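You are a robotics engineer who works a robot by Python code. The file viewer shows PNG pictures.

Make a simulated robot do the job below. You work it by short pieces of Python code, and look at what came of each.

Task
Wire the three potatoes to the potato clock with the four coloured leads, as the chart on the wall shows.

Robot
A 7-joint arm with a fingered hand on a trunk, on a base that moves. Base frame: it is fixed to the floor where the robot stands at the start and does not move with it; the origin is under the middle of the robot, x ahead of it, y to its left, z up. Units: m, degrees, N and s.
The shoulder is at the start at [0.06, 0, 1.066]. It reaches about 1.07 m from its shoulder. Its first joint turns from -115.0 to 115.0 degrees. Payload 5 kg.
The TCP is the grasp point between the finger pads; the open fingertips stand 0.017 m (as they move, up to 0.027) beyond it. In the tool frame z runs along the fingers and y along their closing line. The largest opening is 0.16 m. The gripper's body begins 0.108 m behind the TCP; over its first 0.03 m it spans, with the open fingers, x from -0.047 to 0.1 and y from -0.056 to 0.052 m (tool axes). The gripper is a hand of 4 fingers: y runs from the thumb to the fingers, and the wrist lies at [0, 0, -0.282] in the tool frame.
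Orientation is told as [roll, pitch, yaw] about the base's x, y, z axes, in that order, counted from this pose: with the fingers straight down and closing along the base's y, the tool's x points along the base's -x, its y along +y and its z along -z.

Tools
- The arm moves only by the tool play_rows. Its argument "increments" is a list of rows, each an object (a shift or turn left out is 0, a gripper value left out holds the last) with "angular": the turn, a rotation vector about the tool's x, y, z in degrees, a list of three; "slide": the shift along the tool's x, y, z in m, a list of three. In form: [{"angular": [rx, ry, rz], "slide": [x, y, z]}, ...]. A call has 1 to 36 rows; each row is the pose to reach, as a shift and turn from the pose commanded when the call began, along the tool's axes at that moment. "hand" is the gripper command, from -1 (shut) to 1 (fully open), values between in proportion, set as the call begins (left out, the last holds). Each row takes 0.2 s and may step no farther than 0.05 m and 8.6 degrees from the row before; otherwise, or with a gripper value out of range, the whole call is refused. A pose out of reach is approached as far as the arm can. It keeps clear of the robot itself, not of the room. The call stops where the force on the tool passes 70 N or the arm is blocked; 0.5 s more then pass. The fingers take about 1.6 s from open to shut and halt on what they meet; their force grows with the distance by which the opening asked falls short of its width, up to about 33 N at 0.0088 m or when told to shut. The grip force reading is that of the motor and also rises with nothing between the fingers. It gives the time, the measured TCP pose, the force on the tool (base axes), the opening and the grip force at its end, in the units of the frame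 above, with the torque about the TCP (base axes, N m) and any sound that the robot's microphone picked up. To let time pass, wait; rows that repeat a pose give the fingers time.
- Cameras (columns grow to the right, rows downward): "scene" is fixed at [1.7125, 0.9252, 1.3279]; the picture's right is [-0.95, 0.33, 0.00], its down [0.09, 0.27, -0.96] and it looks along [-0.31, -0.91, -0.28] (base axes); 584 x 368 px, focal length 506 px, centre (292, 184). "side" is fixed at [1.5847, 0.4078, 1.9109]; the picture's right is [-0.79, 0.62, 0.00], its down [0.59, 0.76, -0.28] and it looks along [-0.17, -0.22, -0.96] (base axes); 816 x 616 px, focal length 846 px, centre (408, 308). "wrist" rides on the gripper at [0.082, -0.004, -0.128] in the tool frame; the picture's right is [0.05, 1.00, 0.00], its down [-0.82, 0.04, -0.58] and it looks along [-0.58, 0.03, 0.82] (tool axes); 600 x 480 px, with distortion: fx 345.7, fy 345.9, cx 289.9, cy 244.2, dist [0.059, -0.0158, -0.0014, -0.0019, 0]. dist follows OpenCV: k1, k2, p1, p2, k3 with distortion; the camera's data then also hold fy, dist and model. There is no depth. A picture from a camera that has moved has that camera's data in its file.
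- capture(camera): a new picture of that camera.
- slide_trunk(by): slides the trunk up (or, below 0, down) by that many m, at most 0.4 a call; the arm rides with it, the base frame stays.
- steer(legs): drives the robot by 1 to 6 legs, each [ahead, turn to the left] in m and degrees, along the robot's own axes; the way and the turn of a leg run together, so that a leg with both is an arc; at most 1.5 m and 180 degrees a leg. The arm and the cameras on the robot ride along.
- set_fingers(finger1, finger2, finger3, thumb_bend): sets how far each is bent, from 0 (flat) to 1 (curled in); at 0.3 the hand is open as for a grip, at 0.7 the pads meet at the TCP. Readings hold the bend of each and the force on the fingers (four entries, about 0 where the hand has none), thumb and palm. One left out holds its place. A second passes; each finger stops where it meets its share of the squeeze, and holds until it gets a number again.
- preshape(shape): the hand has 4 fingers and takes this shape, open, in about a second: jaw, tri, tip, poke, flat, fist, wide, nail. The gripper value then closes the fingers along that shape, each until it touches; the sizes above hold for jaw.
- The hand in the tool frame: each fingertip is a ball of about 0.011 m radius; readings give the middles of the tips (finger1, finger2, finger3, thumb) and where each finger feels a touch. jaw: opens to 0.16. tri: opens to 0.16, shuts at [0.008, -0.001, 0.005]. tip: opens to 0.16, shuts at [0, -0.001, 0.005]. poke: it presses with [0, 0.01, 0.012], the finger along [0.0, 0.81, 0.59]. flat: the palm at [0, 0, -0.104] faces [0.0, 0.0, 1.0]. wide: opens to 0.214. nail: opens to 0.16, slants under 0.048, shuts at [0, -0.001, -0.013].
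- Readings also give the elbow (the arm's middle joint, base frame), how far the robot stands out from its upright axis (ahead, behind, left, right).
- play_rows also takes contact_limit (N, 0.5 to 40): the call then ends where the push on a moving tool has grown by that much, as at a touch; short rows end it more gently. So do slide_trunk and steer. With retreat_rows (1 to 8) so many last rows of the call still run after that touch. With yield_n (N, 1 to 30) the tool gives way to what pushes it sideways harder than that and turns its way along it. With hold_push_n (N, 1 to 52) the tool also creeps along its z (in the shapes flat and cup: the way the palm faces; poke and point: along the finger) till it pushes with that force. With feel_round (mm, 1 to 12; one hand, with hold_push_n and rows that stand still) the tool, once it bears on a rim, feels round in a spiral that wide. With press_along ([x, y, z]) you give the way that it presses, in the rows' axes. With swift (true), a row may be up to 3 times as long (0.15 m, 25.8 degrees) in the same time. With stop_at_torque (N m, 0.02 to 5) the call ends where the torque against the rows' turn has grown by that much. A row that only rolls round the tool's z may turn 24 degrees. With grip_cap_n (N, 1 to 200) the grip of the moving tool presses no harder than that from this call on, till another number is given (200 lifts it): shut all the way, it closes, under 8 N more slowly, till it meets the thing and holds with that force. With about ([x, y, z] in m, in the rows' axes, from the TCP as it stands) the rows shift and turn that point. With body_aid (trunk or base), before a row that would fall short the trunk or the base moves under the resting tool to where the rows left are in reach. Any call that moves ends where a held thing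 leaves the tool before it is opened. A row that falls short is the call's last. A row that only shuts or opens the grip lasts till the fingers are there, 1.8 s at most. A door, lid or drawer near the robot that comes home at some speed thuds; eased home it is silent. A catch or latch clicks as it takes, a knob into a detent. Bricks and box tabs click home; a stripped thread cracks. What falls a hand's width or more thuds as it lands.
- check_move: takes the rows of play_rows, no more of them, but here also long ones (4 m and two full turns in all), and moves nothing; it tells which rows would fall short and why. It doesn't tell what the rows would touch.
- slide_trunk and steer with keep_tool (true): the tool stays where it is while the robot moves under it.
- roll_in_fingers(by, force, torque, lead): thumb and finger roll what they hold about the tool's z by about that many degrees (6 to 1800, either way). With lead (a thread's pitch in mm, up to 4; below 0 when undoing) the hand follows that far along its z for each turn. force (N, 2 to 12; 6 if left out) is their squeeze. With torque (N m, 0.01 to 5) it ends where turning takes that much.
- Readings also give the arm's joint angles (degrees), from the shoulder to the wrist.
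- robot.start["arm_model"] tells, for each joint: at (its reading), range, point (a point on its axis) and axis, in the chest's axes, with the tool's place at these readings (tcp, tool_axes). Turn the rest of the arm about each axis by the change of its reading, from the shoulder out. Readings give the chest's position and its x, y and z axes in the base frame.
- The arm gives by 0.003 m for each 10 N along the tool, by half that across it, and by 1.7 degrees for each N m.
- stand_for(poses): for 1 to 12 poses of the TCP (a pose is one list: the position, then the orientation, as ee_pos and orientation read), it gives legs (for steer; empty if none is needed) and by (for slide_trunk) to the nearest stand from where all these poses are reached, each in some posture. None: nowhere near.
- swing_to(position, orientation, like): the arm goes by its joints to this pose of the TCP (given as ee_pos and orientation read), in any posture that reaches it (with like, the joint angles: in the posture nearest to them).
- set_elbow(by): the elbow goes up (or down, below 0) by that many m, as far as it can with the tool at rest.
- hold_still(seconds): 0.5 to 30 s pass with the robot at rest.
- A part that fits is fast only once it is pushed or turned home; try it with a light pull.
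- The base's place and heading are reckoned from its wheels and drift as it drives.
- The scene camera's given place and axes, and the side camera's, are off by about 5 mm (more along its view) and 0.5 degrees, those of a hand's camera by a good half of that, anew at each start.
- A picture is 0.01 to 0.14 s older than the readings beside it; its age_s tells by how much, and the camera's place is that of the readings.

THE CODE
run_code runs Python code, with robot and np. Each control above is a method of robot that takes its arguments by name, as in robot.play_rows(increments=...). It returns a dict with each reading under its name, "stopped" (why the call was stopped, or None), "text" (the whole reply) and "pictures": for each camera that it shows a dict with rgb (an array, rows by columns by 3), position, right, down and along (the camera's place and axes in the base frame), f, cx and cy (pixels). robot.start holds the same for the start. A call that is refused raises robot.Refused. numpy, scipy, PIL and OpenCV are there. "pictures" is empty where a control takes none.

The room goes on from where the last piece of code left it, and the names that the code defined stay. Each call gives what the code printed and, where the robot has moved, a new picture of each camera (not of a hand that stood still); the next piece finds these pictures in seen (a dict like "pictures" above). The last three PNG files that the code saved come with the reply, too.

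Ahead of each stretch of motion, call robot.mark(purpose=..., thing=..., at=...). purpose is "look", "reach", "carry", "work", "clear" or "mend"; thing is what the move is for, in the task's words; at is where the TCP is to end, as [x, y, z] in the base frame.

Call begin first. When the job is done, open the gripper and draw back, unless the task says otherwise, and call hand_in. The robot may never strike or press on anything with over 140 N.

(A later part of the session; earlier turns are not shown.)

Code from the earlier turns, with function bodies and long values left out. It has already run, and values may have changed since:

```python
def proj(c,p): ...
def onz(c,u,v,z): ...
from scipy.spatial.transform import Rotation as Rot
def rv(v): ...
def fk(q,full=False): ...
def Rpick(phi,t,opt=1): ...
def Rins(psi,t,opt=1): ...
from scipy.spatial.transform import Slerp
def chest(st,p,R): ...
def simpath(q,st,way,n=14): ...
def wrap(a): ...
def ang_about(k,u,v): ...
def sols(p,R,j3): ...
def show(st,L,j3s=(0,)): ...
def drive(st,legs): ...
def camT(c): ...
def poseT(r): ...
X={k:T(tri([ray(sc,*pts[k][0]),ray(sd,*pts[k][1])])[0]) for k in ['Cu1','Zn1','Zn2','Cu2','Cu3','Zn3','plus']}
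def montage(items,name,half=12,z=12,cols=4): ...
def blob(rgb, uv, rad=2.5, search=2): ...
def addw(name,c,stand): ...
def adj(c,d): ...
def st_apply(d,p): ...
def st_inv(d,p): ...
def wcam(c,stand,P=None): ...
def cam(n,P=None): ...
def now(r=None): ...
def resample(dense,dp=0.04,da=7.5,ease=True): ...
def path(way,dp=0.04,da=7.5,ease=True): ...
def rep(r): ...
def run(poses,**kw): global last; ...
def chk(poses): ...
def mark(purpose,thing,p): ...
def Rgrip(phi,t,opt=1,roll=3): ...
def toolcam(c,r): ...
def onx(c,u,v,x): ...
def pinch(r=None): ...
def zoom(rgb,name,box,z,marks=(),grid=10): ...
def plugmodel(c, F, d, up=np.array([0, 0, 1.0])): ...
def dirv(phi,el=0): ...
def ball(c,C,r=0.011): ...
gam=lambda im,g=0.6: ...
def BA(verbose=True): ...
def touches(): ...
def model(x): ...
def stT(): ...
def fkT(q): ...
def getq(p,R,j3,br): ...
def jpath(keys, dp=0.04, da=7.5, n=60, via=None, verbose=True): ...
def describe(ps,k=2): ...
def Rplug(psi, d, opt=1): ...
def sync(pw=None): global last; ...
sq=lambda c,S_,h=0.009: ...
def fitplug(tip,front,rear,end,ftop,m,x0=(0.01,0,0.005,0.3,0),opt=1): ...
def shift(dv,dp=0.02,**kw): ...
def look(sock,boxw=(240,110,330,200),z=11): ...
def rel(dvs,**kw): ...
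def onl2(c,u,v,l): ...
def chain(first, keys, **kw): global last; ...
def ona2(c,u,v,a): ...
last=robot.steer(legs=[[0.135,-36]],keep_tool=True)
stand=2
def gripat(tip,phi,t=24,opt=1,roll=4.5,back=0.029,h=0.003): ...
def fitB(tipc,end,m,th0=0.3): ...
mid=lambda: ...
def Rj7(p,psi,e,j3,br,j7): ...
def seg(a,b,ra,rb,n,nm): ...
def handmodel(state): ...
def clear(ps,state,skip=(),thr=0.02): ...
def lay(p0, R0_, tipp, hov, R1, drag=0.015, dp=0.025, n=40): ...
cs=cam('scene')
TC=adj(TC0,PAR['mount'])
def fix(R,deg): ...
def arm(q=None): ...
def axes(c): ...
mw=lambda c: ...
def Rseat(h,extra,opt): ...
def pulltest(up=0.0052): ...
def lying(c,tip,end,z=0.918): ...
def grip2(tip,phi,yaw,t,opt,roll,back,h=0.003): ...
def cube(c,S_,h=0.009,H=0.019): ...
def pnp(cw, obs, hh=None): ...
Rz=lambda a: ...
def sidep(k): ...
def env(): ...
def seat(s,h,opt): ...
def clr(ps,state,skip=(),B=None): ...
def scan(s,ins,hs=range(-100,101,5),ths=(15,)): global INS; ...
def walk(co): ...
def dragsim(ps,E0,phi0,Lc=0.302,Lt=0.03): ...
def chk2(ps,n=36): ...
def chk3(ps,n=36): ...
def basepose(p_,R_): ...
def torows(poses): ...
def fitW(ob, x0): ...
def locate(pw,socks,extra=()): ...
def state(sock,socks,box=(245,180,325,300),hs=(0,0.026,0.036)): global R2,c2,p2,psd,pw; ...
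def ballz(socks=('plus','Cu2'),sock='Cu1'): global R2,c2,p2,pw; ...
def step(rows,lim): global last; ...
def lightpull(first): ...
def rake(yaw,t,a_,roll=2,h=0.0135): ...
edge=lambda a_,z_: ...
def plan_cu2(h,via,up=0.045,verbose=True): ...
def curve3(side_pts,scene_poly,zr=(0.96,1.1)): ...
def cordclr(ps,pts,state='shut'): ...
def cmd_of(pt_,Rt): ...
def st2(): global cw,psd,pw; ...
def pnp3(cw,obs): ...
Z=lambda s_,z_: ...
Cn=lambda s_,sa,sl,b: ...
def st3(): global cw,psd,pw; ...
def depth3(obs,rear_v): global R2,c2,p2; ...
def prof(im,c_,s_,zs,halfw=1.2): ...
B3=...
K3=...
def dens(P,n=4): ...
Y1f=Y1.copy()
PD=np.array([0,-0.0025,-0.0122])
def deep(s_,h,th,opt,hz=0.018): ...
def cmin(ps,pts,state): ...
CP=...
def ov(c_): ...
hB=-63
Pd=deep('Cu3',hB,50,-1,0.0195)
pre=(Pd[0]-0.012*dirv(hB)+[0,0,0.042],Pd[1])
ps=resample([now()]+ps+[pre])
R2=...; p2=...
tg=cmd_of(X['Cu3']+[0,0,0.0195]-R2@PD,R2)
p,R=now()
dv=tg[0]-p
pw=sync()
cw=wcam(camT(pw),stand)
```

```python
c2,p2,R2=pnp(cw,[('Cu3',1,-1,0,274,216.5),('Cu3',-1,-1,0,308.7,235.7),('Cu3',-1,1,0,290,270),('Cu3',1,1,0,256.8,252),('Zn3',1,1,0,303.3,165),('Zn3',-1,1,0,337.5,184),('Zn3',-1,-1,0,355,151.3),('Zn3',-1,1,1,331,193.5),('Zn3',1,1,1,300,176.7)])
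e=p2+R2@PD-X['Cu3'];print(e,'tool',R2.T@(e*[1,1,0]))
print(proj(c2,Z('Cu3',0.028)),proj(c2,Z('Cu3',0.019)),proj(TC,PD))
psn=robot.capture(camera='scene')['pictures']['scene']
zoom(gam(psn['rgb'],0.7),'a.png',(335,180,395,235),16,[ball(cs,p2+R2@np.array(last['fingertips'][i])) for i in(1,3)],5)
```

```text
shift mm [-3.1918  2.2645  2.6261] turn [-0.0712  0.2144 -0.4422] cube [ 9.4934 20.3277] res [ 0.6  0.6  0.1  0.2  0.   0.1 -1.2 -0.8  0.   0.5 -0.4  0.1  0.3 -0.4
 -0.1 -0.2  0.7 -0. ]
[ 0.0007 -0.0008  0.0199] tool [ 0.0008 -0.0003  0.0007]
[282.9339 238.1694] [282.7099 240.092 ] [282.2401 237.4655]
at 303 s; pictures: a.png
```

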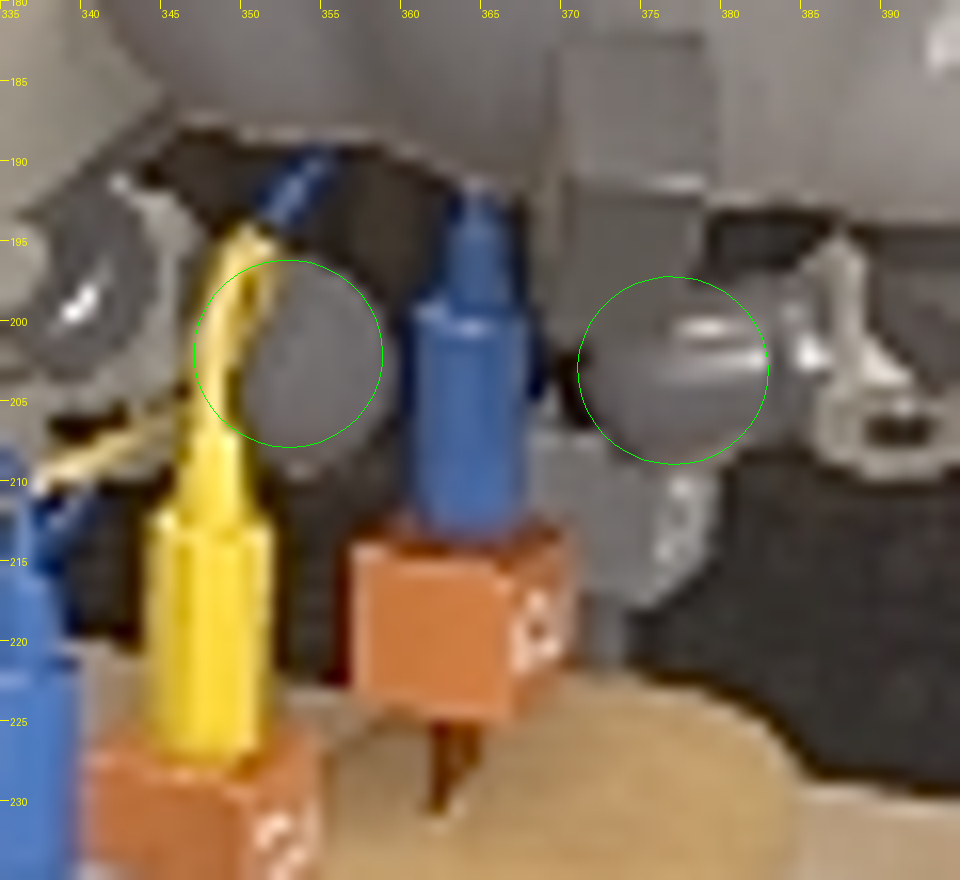

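```python
def cu3view(name='a.png'):
    im=np.mean([robot.capture(camera='scene')['pictures']['scene']['rgb'].astype(float) for _ in range(4)],0)
    zoom(gam(im,0.7),name,(335,180,395,235),16,[],5);return im
r=rel([(-0.0004,0.0007,-0.0005)],hand=-1,grip_cap_n=200)
sync();z0=now()[0][2];f1=np.array(r['wrist_force'])
tc=r.get('touch') or [None]*4
if tc[1] is not None and tc[3] is not None and np.linalg.norm(f1)<6:
    r=step([(0,0,-z_) for z_ in(0.001,0.002,0.003,0.0038,0.0044,0.0044,0.0044)],13);print();rep(r)
pw=sync();print(now()[0][2]-z0);im1=cu3view()
zoom(gam(pw['rgb'],0.7),'b.png',(240,190,330,285),8,[],10)
```

```text
stop None | p [ 0.0689 -0.1185  1.0103] | F [ 3.0201 -0.6472 -0.1   ] | w 0.0062 g 33.1 | ff [0.0, 28.0, 0.1, 0.0, 29.9, 0.0] | q [-47.2, 33.8, -40.2, 137.4, -115.1, 16.5, -103.0]
   tips [[0.0301, 0.1056, -0.0008], [0.0009, 0.0117, -0.0118], [-0.0301, 0.0969, 0.0028], [-0.0002, -0.0173, -0.0147]] {'touch': [None, [-0.0016, 0.0051, -0.0115], None, [-0.0006, -0.008, -0.0142]], "joints allow a turn about the tool's z of": [300.0, -130.0], 'stops so far': '2, the hardest at 73 N'}
None [ 3.7404 -0.0814  8.81  ] None 
stop None | p [ 0.0691 -0.1189  1.0081] | F [ 4.1489 -0.5712  8.3   ] | w 0.0066 g 32.5 | ff [0.0, 29.5, 0.1, 0.1, 32.9, 0.0] | q [-46.5, 33.8, -39.5, 137.4, -116.1, 17.0, -102.1]
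   tips [[0.0296, 0.094, 0.0037], [0.0005, 0.0119, -0.0134], [-0.0297, 0.0952, 0.0039], [-0.0002, -0.0173, -0.0147]] {'mean force': [2.4, -2.87, 8.81], 'touch': [None, [-0.0005, 0.005, -0.0124], None, [-0.0026, -0.0082, -0.0127]], "joints allow a turn about the tool's z of": [300.0, -130.0], 'stops so far': '2, the hardest at 73 N'}
-0.0004888922885672997
at 307 s; pictures: scene, wrist, side, a.png, b.png
```

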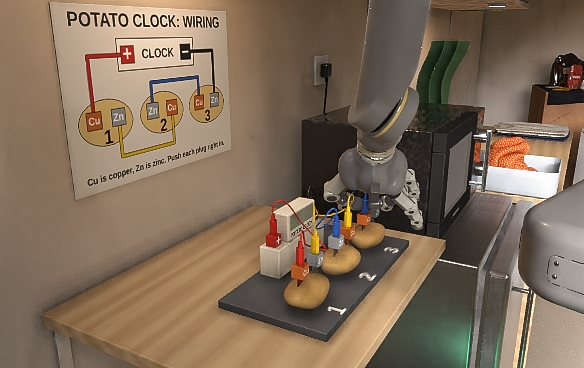

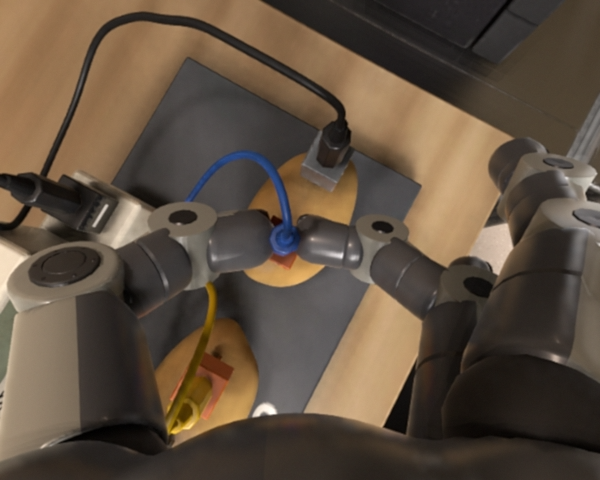

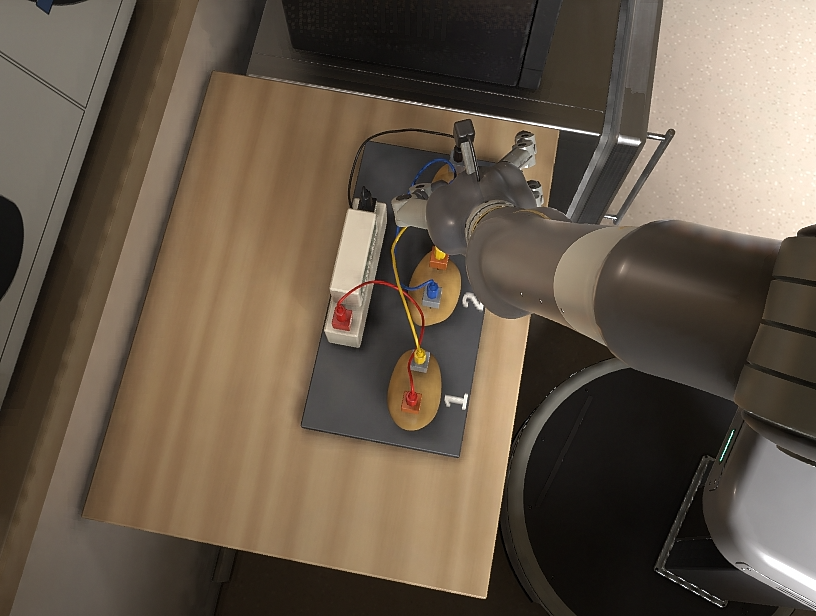

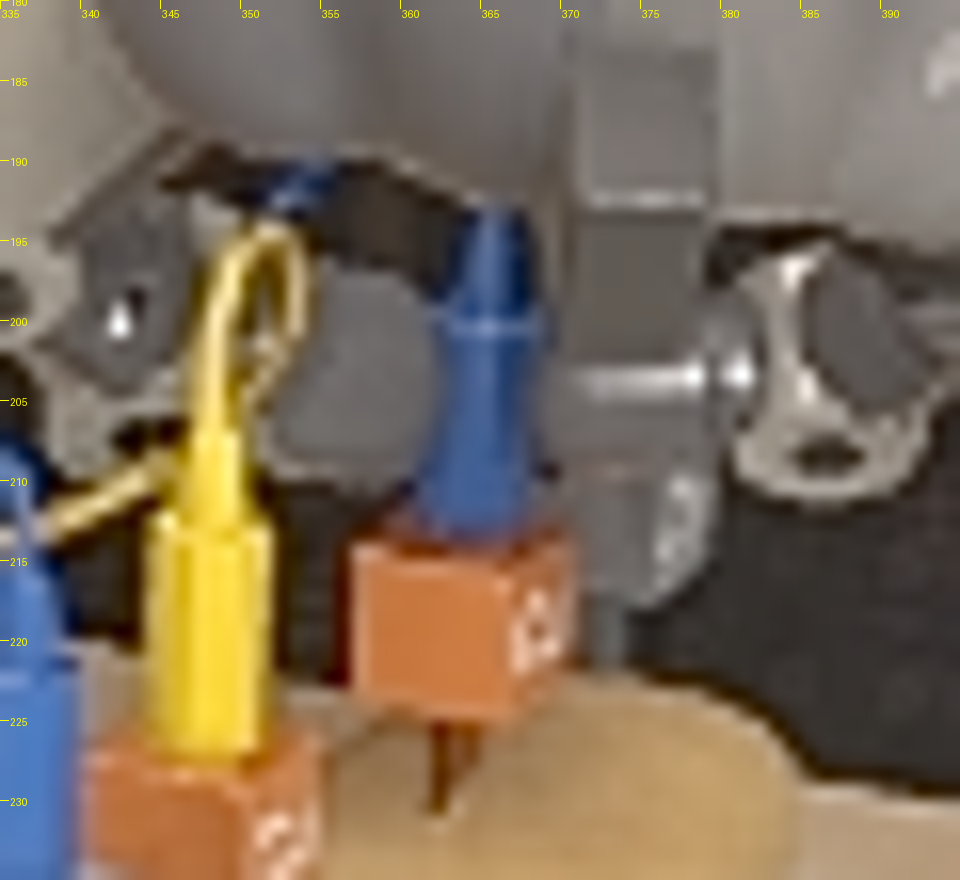

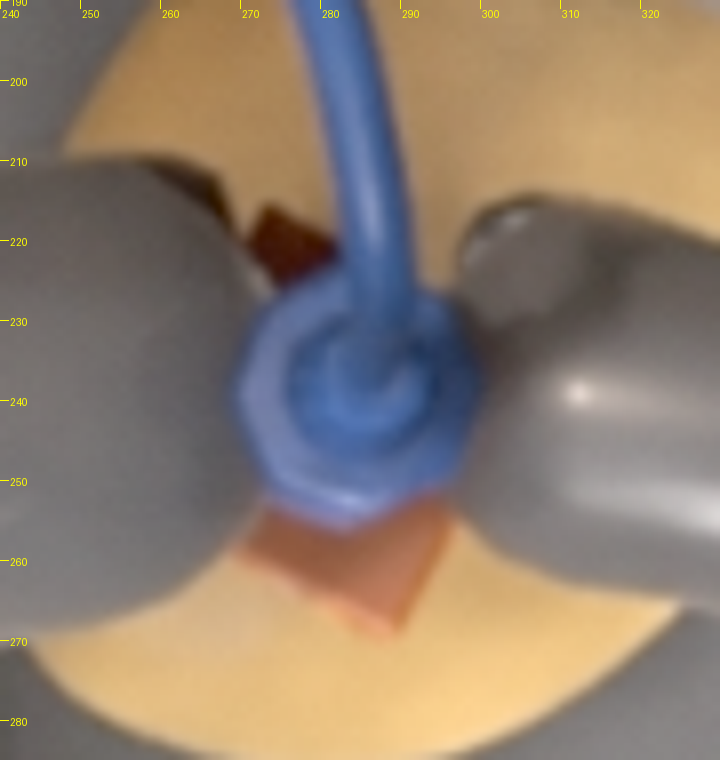

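```python
r=step([(0.0008,0,-0.0002),(0.0014,0,-0.0006),(0.0014,0,-0.001),(0.0014,0,-0.001),(0.0014,0,-0.001)],13);print();rep(r)
pw=sync();print(now()[0][2]-z0);im1=cu3view()
zoom(gam(pw['rgb'],0.7),'b.png',(240,190,330,285),8,[],10)
```

```text
None [ 0.9197 -1.0295  7.26  ] None 
stop None | p [ 0.0687 -0.1188  1.0082] | F [ 1.2807 -2.1817  7.7   ] | w 0.0066 g 32.9 | ff [0.1, 30.8, 0.0, 0.0, 30.7, 0.0] | q [-46.7, 34.1, -39.6, 137.2, -115.6, 16.8, -102.3]
   tips [[0.0296, 0.094, 0.0037], [0.0005, 0.0119, -0.0134], [-0.0297, 0.0952, 0.0039], [-0.0002, -0.0173, -0.0147]] {'mean force': [-0.17, -1.37, 7.26], 'touch': [None, [-0.0011, 0.005, -0.0116], None, [-0.0014, -0.0079, -0.0134]], "joints allow a turn about the tool's z of": [300.0, -130.0], 'stops so far': '2, the hardest at 73 N'}
-0.0024813453408922825
at 308 s; pictures: scene, wrist, side, a.png, b.png
```

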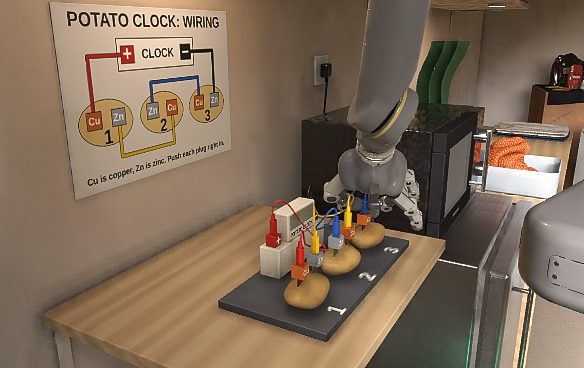

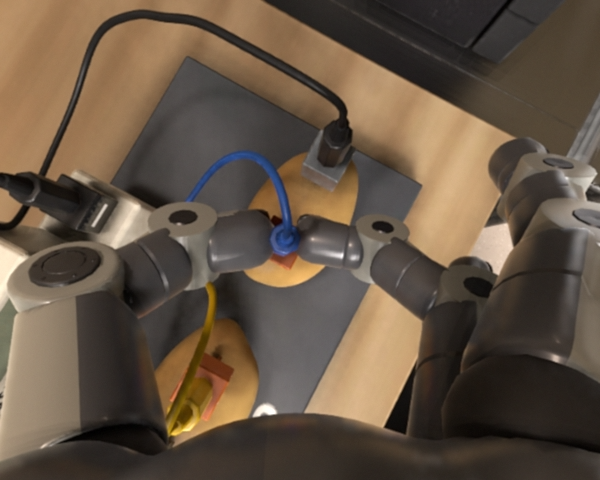

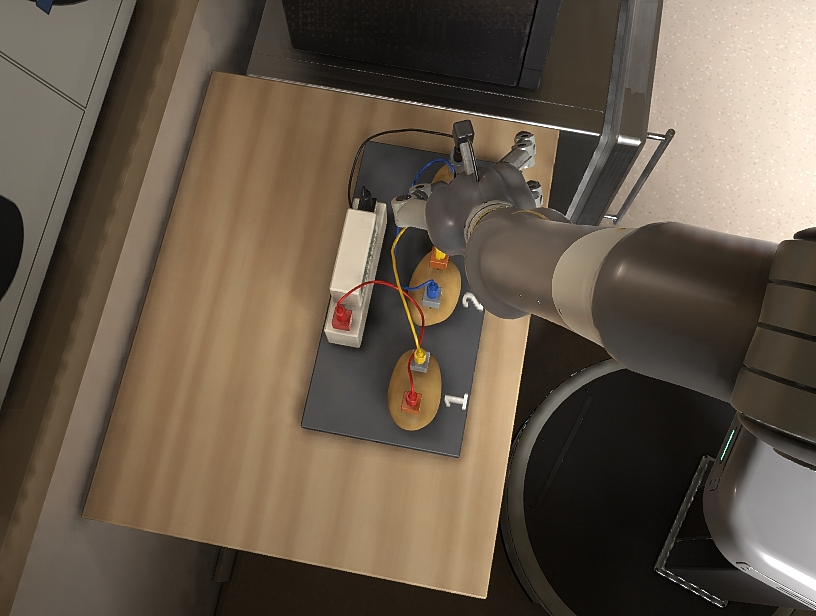

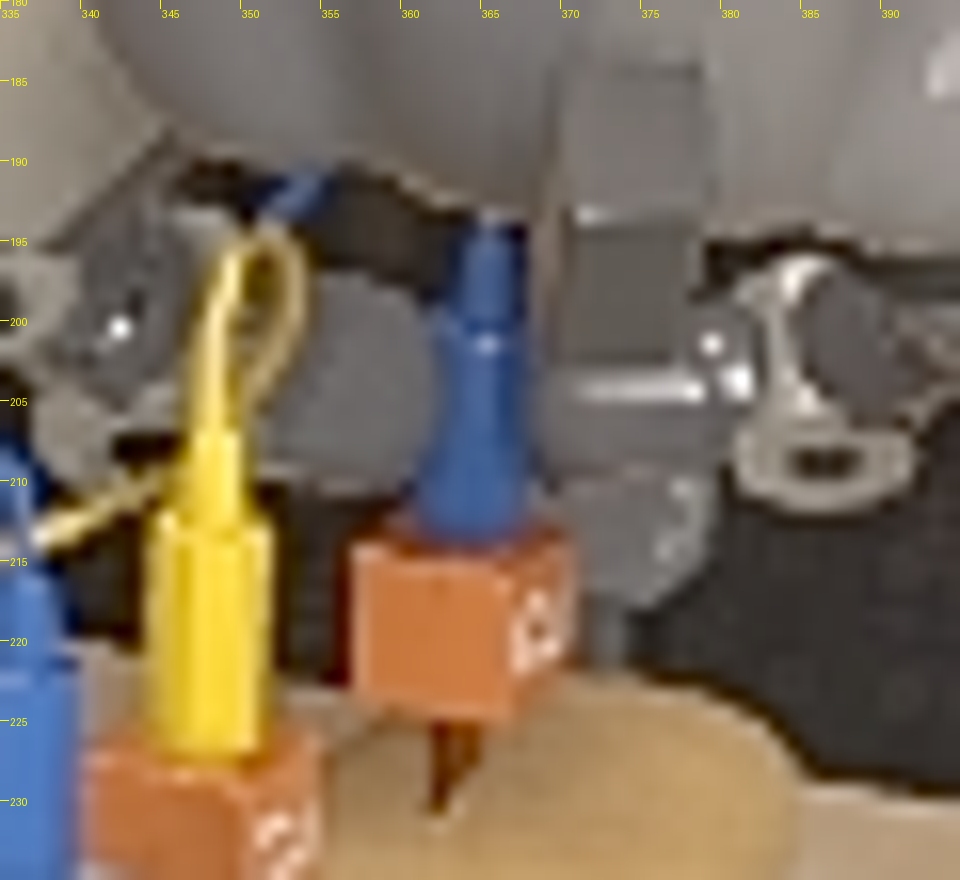

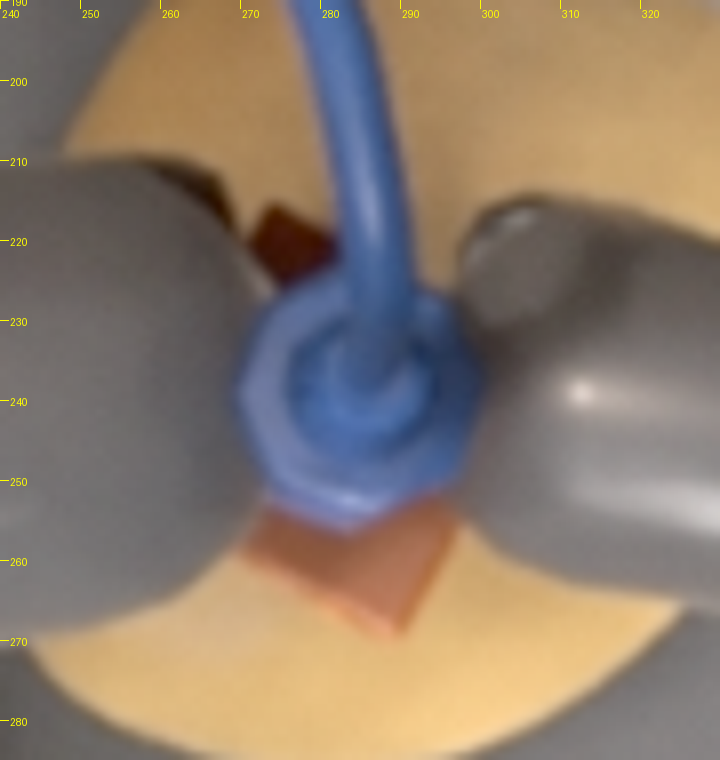

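```python
r=step([(0.0002,0,-0.0008),(0.0003,0,-0.0016),(0.0003,0,-0.0016),(0.0003,0,-0.0016)],13);print();rep(r)
pw=sync();print(now()[0][2]-z0);im1=cu3view()
```

```text
None [ 0.6777 -2.1726  9.03  ] None 
stop None | p [ 0.0687 -0.1188  1.0077] | F [ 0.6784 -1.6552  9.6   ] | w 0.0066 g 33.3 | ff [0.0, 31.1, 0.0, 0.1, 31.0, 0.0] | q [-46.5, 34.2, -39.5, 137.2, -115.8, 16.9, -102.1]
   tips [[0.0296, 0.094, 0.0037], [0.0005, 0.0119, -0.0134], [-0.0297, 0.0952, 0.0039], [-0.0002, -0.0173, -0.0147]] {'mean force': [-1.19, -1.94, 9.03], 'touch': [None, [-0.0011, 0.0051, -0.0112], None, [-0.0009, -0.0075, -0.0139]], "joints allow a turn about the tool's z of": [300.0, -130.0], 'stops so far': '2, the hardest at 73 N'}
-0.0029788500753222813
at 309 s; pictures: scene, wrist, side, a.png
```

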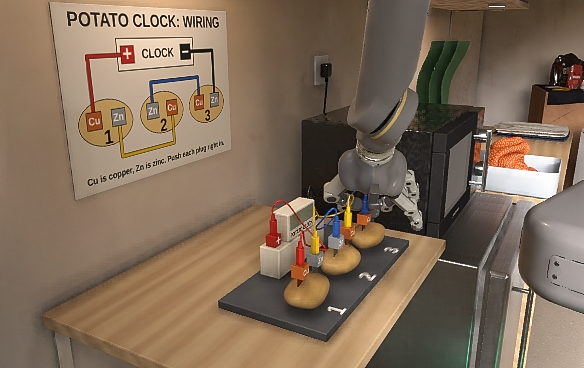

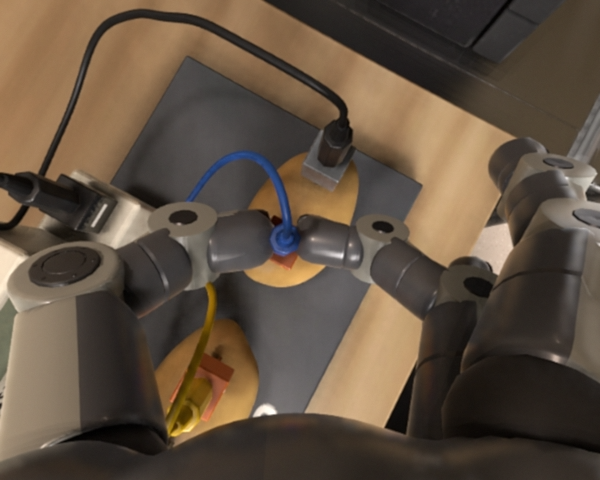

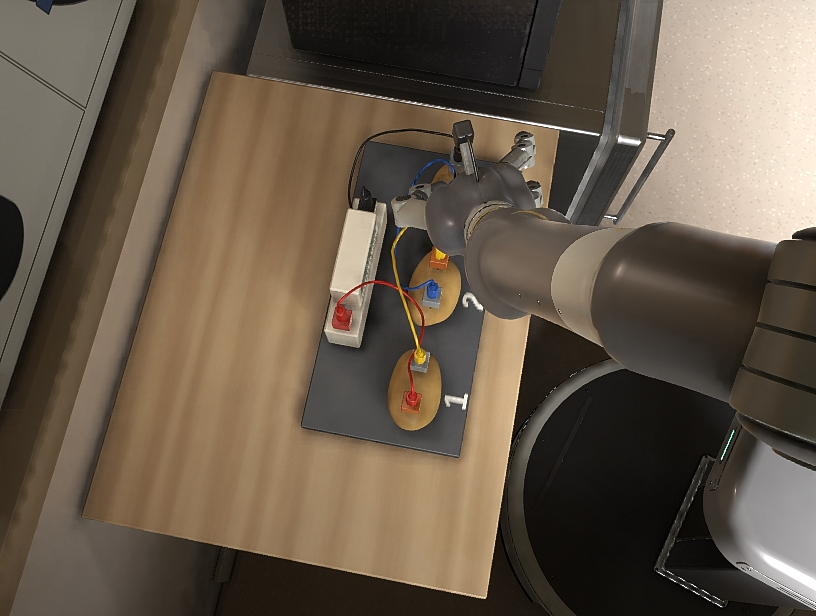

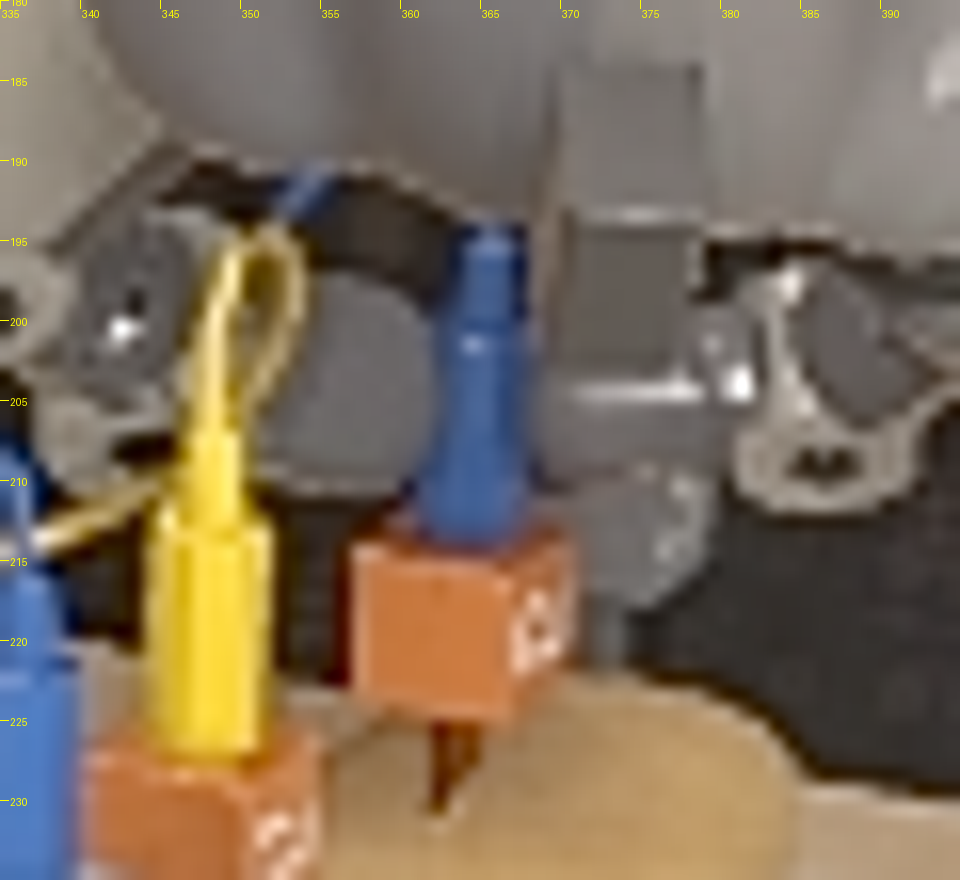

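```python
z1=now()[0][2]
r=step([(0,0.0002,-0.0012)]*3,13);f0=r['mean force'][2];sync();print('sank',now()[0][2]-z1);z1=now()[0][2]
im1=cu3view()
if f0>10.5:
    f_,tot=lightpull(round((f0+2.0)/3000,4));print(f_,tot,'rose',now()[0][2]-z1);im2=cu3view('b.png')
```

```text
None [ 0.3159 -1.219  12.41  ] None sank 0.001739494458623092
None [ 1.6828 -1.3113  1.85  ] None 
None [ 2.2309 -2.2949  0.38  ] None 0.0012
None [-0.1775 -0.5222 -0.54  ] None 0.0009288888888888888
None [-1.9212 -1.1498 -0.98  ] None 0.0007244444444444444
-0.98 0.007653333333333332 rose 0.002548153878380699
at 313 s; pictures: scene, wrist, side, a.png, b.png
```

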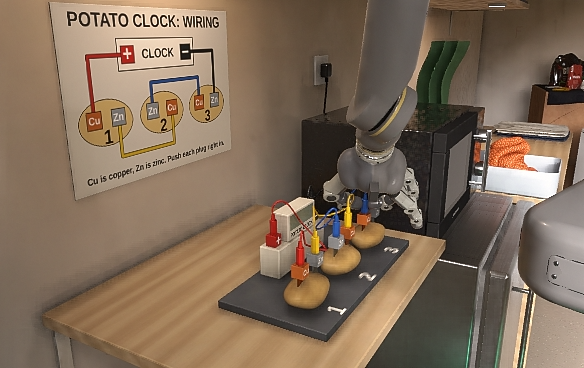

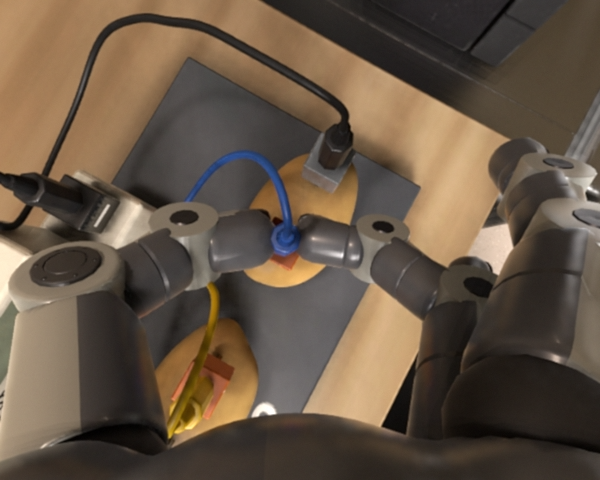

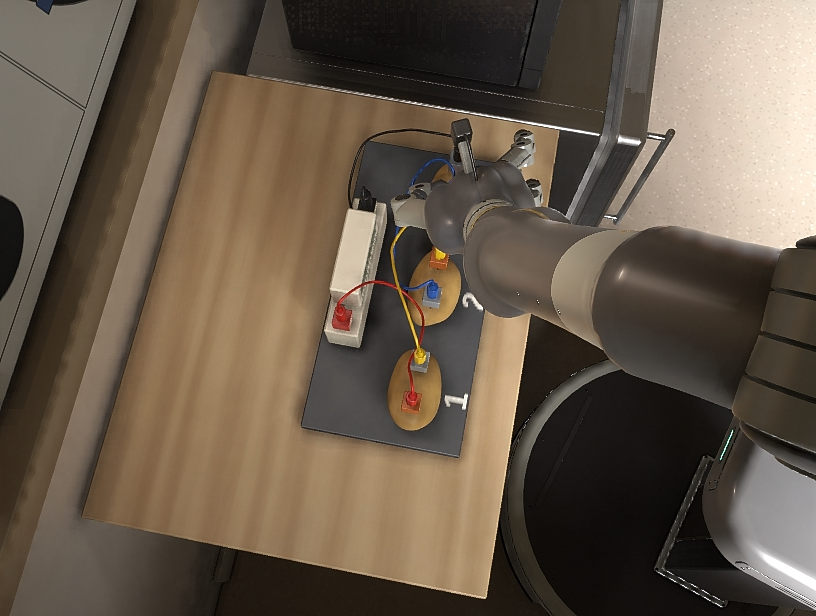

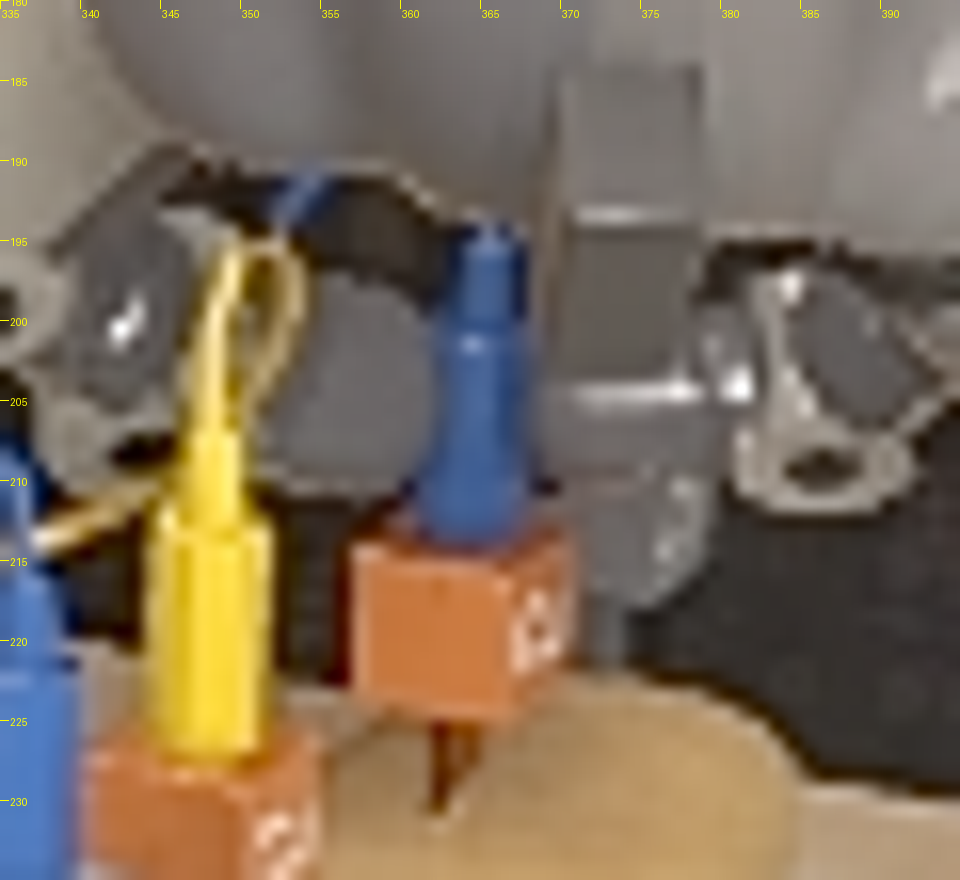

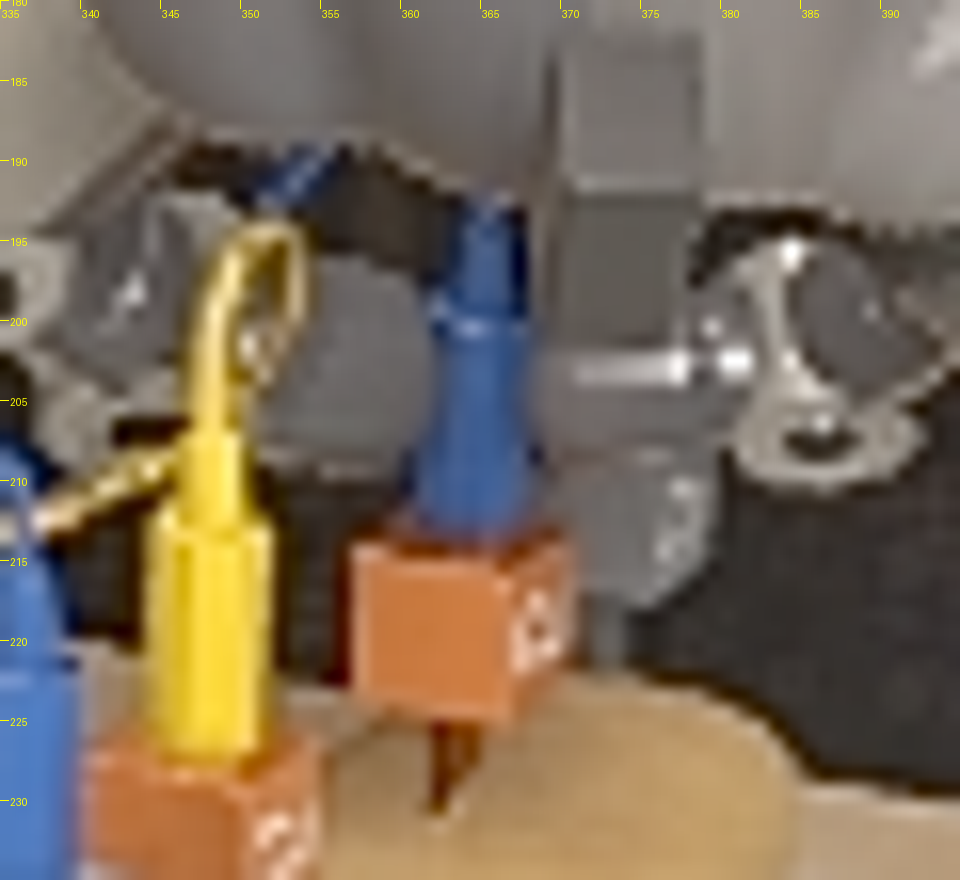

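```python
mark('mend','blue lead',now()[0]+[0,0,0.008])
r=step([(-0.0006,0,0.001),(-0.0006,0,0.002),(-0.0006,0,0.002),(-0.0006,0,0.002)],13);sync();print(now()[0][2]-z1)
im1=cu3view()
```

```text
None [-1.6357 -1.811  -2.45  ] None 0.004967313550177321
at 314 s; pictures: scene, wrist, side, a.png
```

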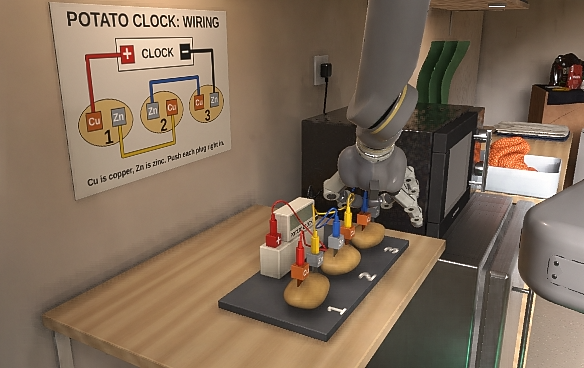

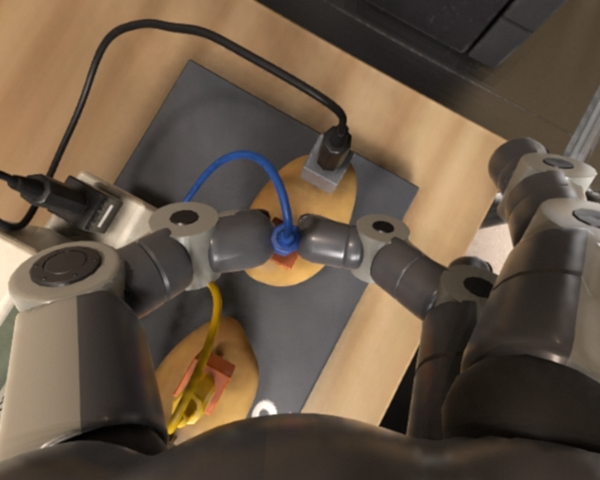

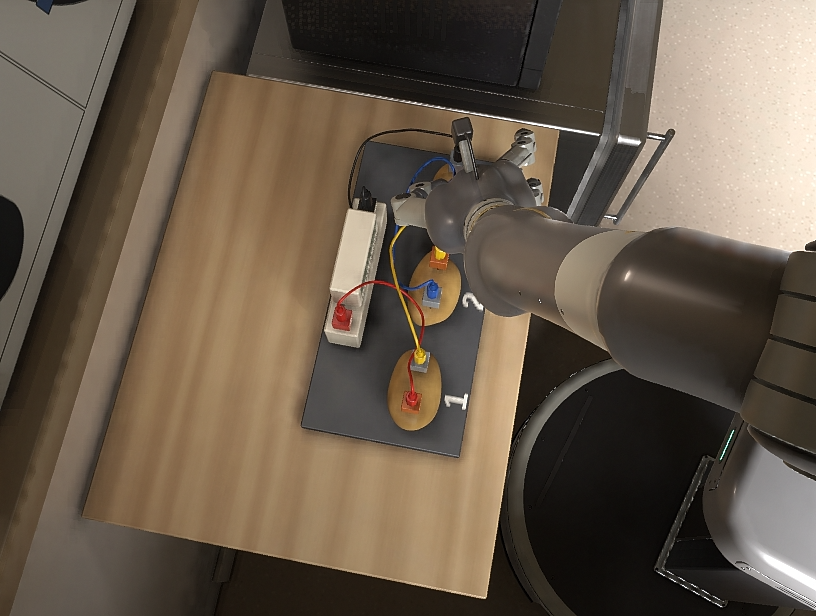

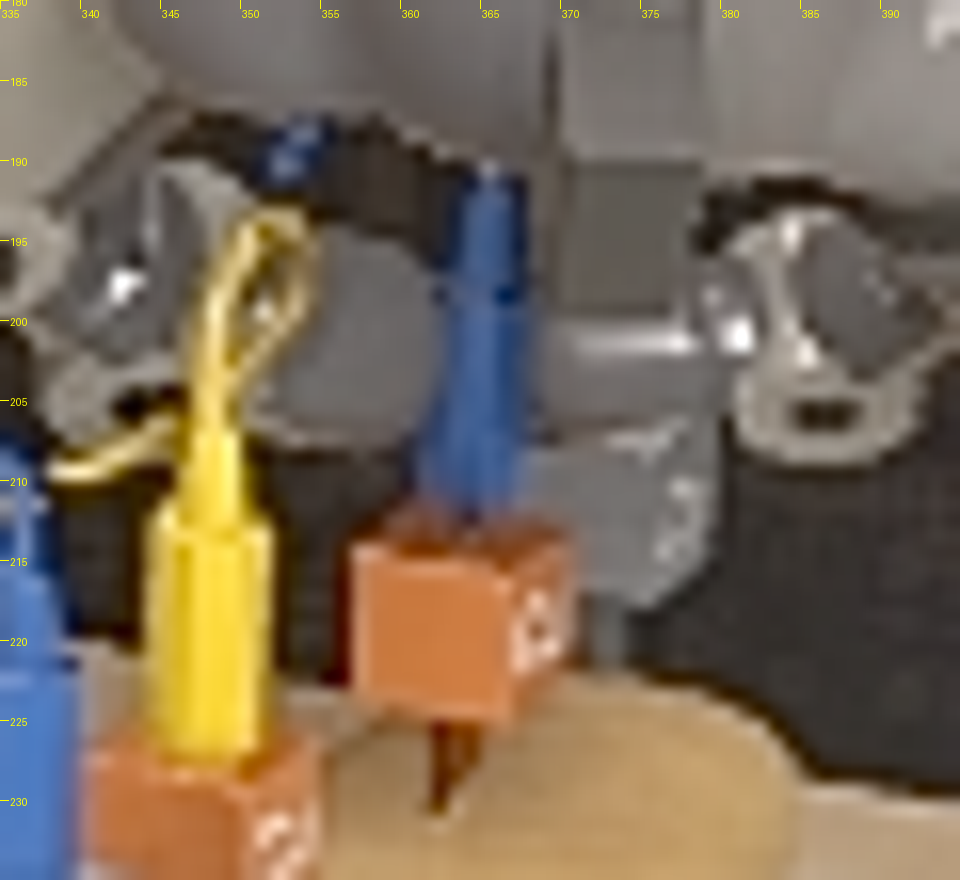

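```python
tot=0
for k in range(3):
    r=step([(-0.0002,-0.0003,0.002),(-0.0003,-0.0005,0.004)] if k==0 else [(0,0,0.002),(0,0,0.004)],13);sync();print(now()[0][2]-z1)
    if r.get('heard') or r['stopped']:break
pw=sync();im1=cu3view();zoom(gam(pw['rgb'],0.7),'b.png',(240,190,330,285),8,[],10)
```

```text
None [0.658 0.753 3.5  ] pop 0.00855114534869239
at 316 s; pictures: scene, wrist, side, a.png, b.png
```

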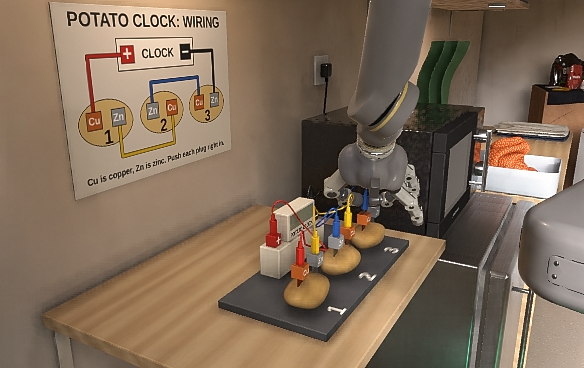

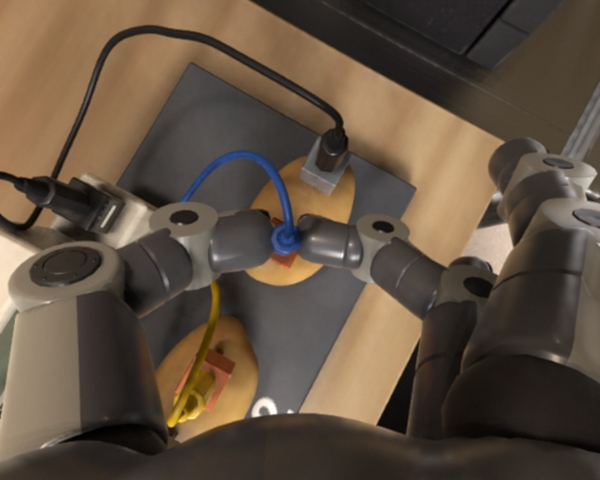

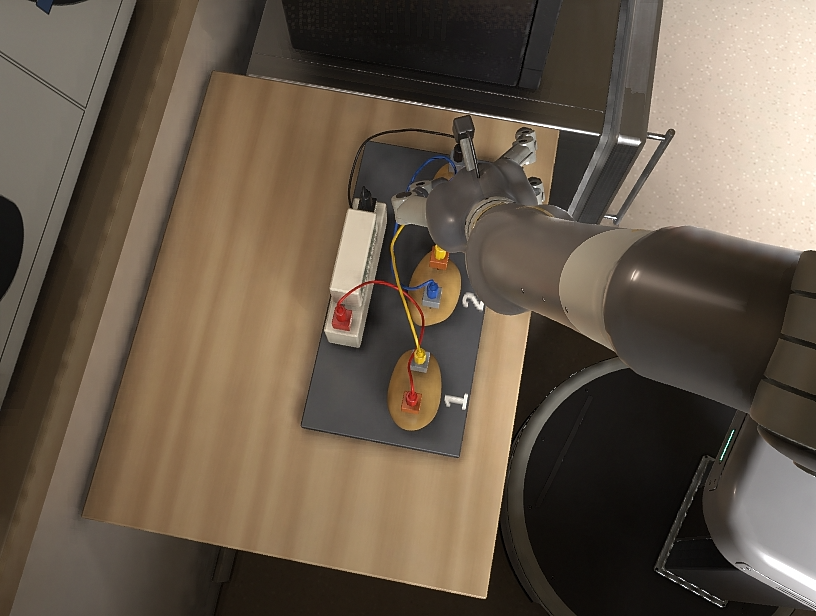

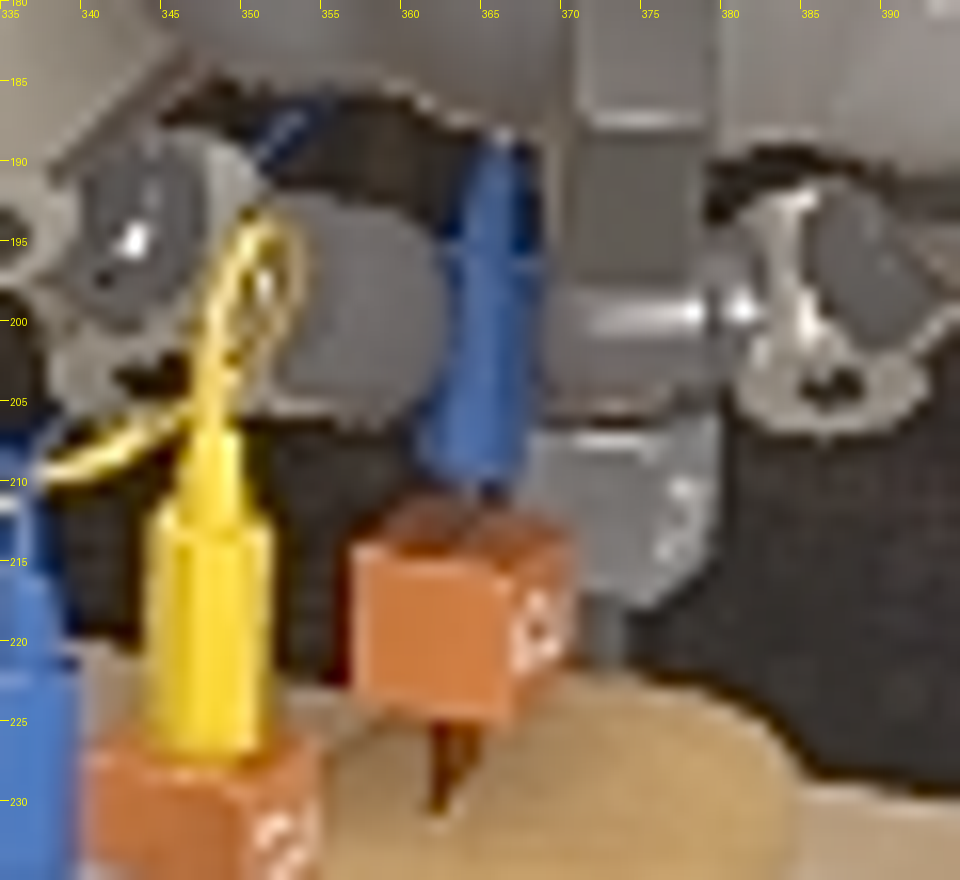

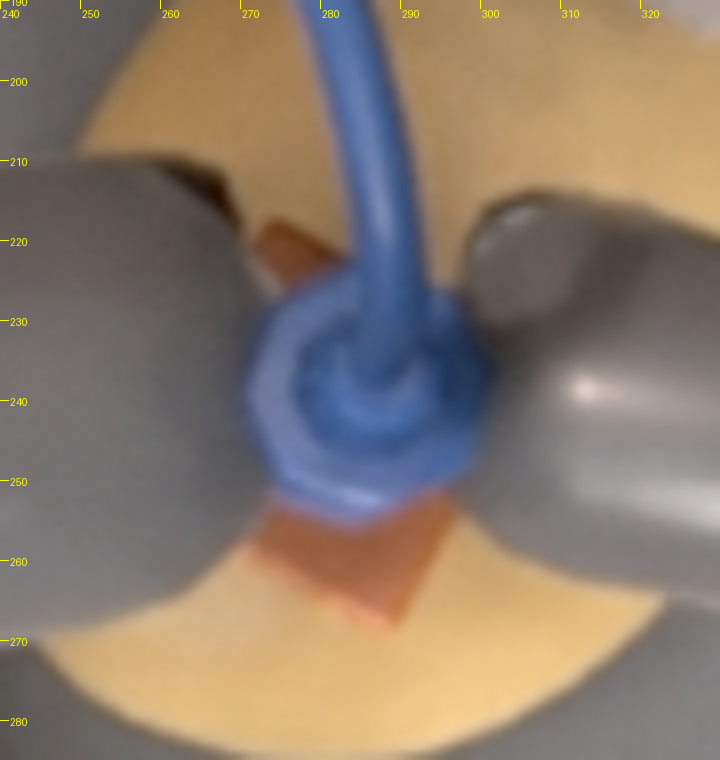

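```python
cw=wcam(camT(pw),stand)
zoom(gam(pw['rgb'],0.7),'a.png',(290,130,365,205),10,[],5)
c2,p2,R2=pnp(cw,[('Cu3',1,-1,0,274.3,217),('Cu3',-1,1,0,289,268.8)])
print([np.round(proj(c2,Cn('Zn3',sa,sl,0)),1) for sa,sl in((1,1),(-1,1),(-1,-1))])
print(p2+R2@PD-X['Cu3'],onz(c2,286,238.7,1.0003+0.0355)-X['Cu3'])
```

```text
shift mm [-2.5247  0.473  -0.1007] turn [ 0.0144  0.0756 -0.0186] cube [ 9.4819 20.    ] res [ 0.1 -0.  -0.   0. ]
[array([302.4, 166.9]), array([335.7, 185.5]), array([353.9, 152.8])]
[ 0.0001 -0.0004  0.0239] [-0.0019  0.0003  0.0357]
at 316 s; pictures: a.png
```

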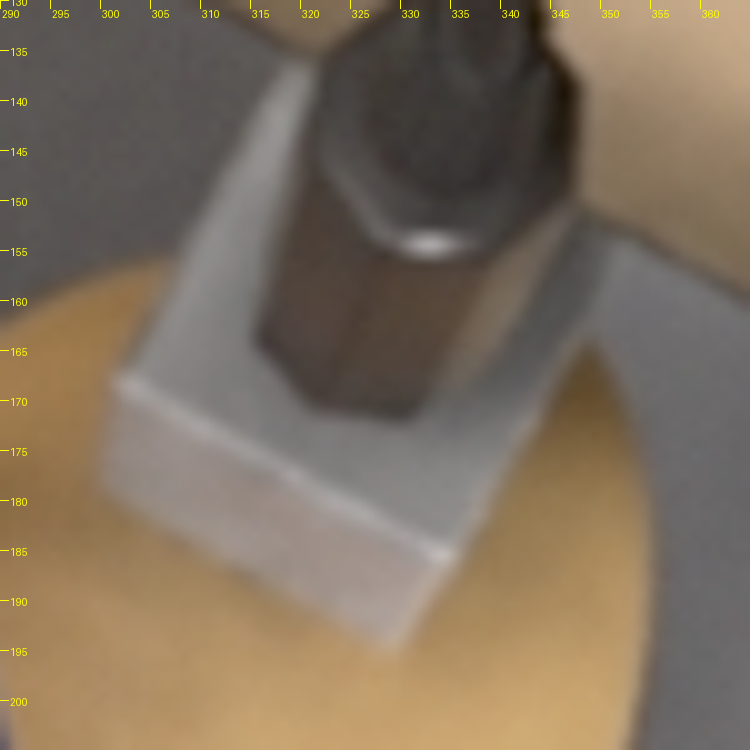

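```python
c2,p2,R2=pnp(cw,[('Cu3',1,-1,0,274.3,217),('Cu3',-1,1,0,289,268.8),('Zn3',1,1,0,301.5,167.7),('Zn3',-1,1,0,335.7,185.8),('Zn3',-1,1,1,329.3,195.5),('Zn3',1,1,1,299.5,178.7)])
top_=onz(c2,286,238.7,1.0003+0.0355);piv=X['Cu3']-[0,0,0.002];u_=top_-piv;u_/=np.linalg.norm(u_);print(top_-X['Cu3'],p2+R2@PD-X['Cu3'])
Q_=rv(np.cross(u_,[0,0,1.]));tg=cmd_of(piv+Q_@(p2-piv)+[0,0,0.0025],Q_@R2);print(tg[0]-now()[0])
p,R=now();sl_=Slerp([0,1],Rot.from_matrix([R,tg[1]]))
r=run([((p+tg[0])/2,sl_(0.5).as_matrix()),tg,tg],contact_limit=8)
pw=sync();cw=wcam(camT(pw),stand);print(now()[0][2]-z1);im1=cu3view();zoom(gam(pw['rgb'],0.7),'b.png',(250,150,360,285),7,[],10)
```

```text
shift mm [-2.7302  0.8952  1.3342] turn [-0.1009  0.0179 -0.0744] cube [ 9.6741 20.5803] res [-0.1 -0.2  0.1  0.4  0.5 -0.  -0.5  0.4  0.  -0.4  0.1 -0.2]
[-0.0019  0.0003  0.0357] [ 0.     -0.0003  0.0254]
[ 0.0009 -0.0002  0.0023]
stop None | p [ 0.0676 -0.1186  1.016 ] | F [ 2.3519 -0.1961 -2.1   ] | w 0.0052 g 33.1 | ff [0.1, 29.0, 0.1, 0.1, 31.0, 0.1] | q [-54.6, 36.4, -49.1, 135.7, -89.4, 8.3, -124.8]
   tips [[0.0296, 0.094, 0.0037], [-0.0008, 0.0117, -0.012], [-0.0297, 0.0952, 0.0039], [-0.0002, -0.0173, -0.0147]] {'touch': [None, [-0.0002, 0.0049, -0.0123], None, [-0.0023, -0.008, -0.0124]], "joints allow a turn about the tool's z of": [360.0, -40.0], 'stops so far': '2, the hardest at 73 N'}
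0.00918637239416853
at 317 s; pictures: scene, wrist, side, a.png, b.png
```

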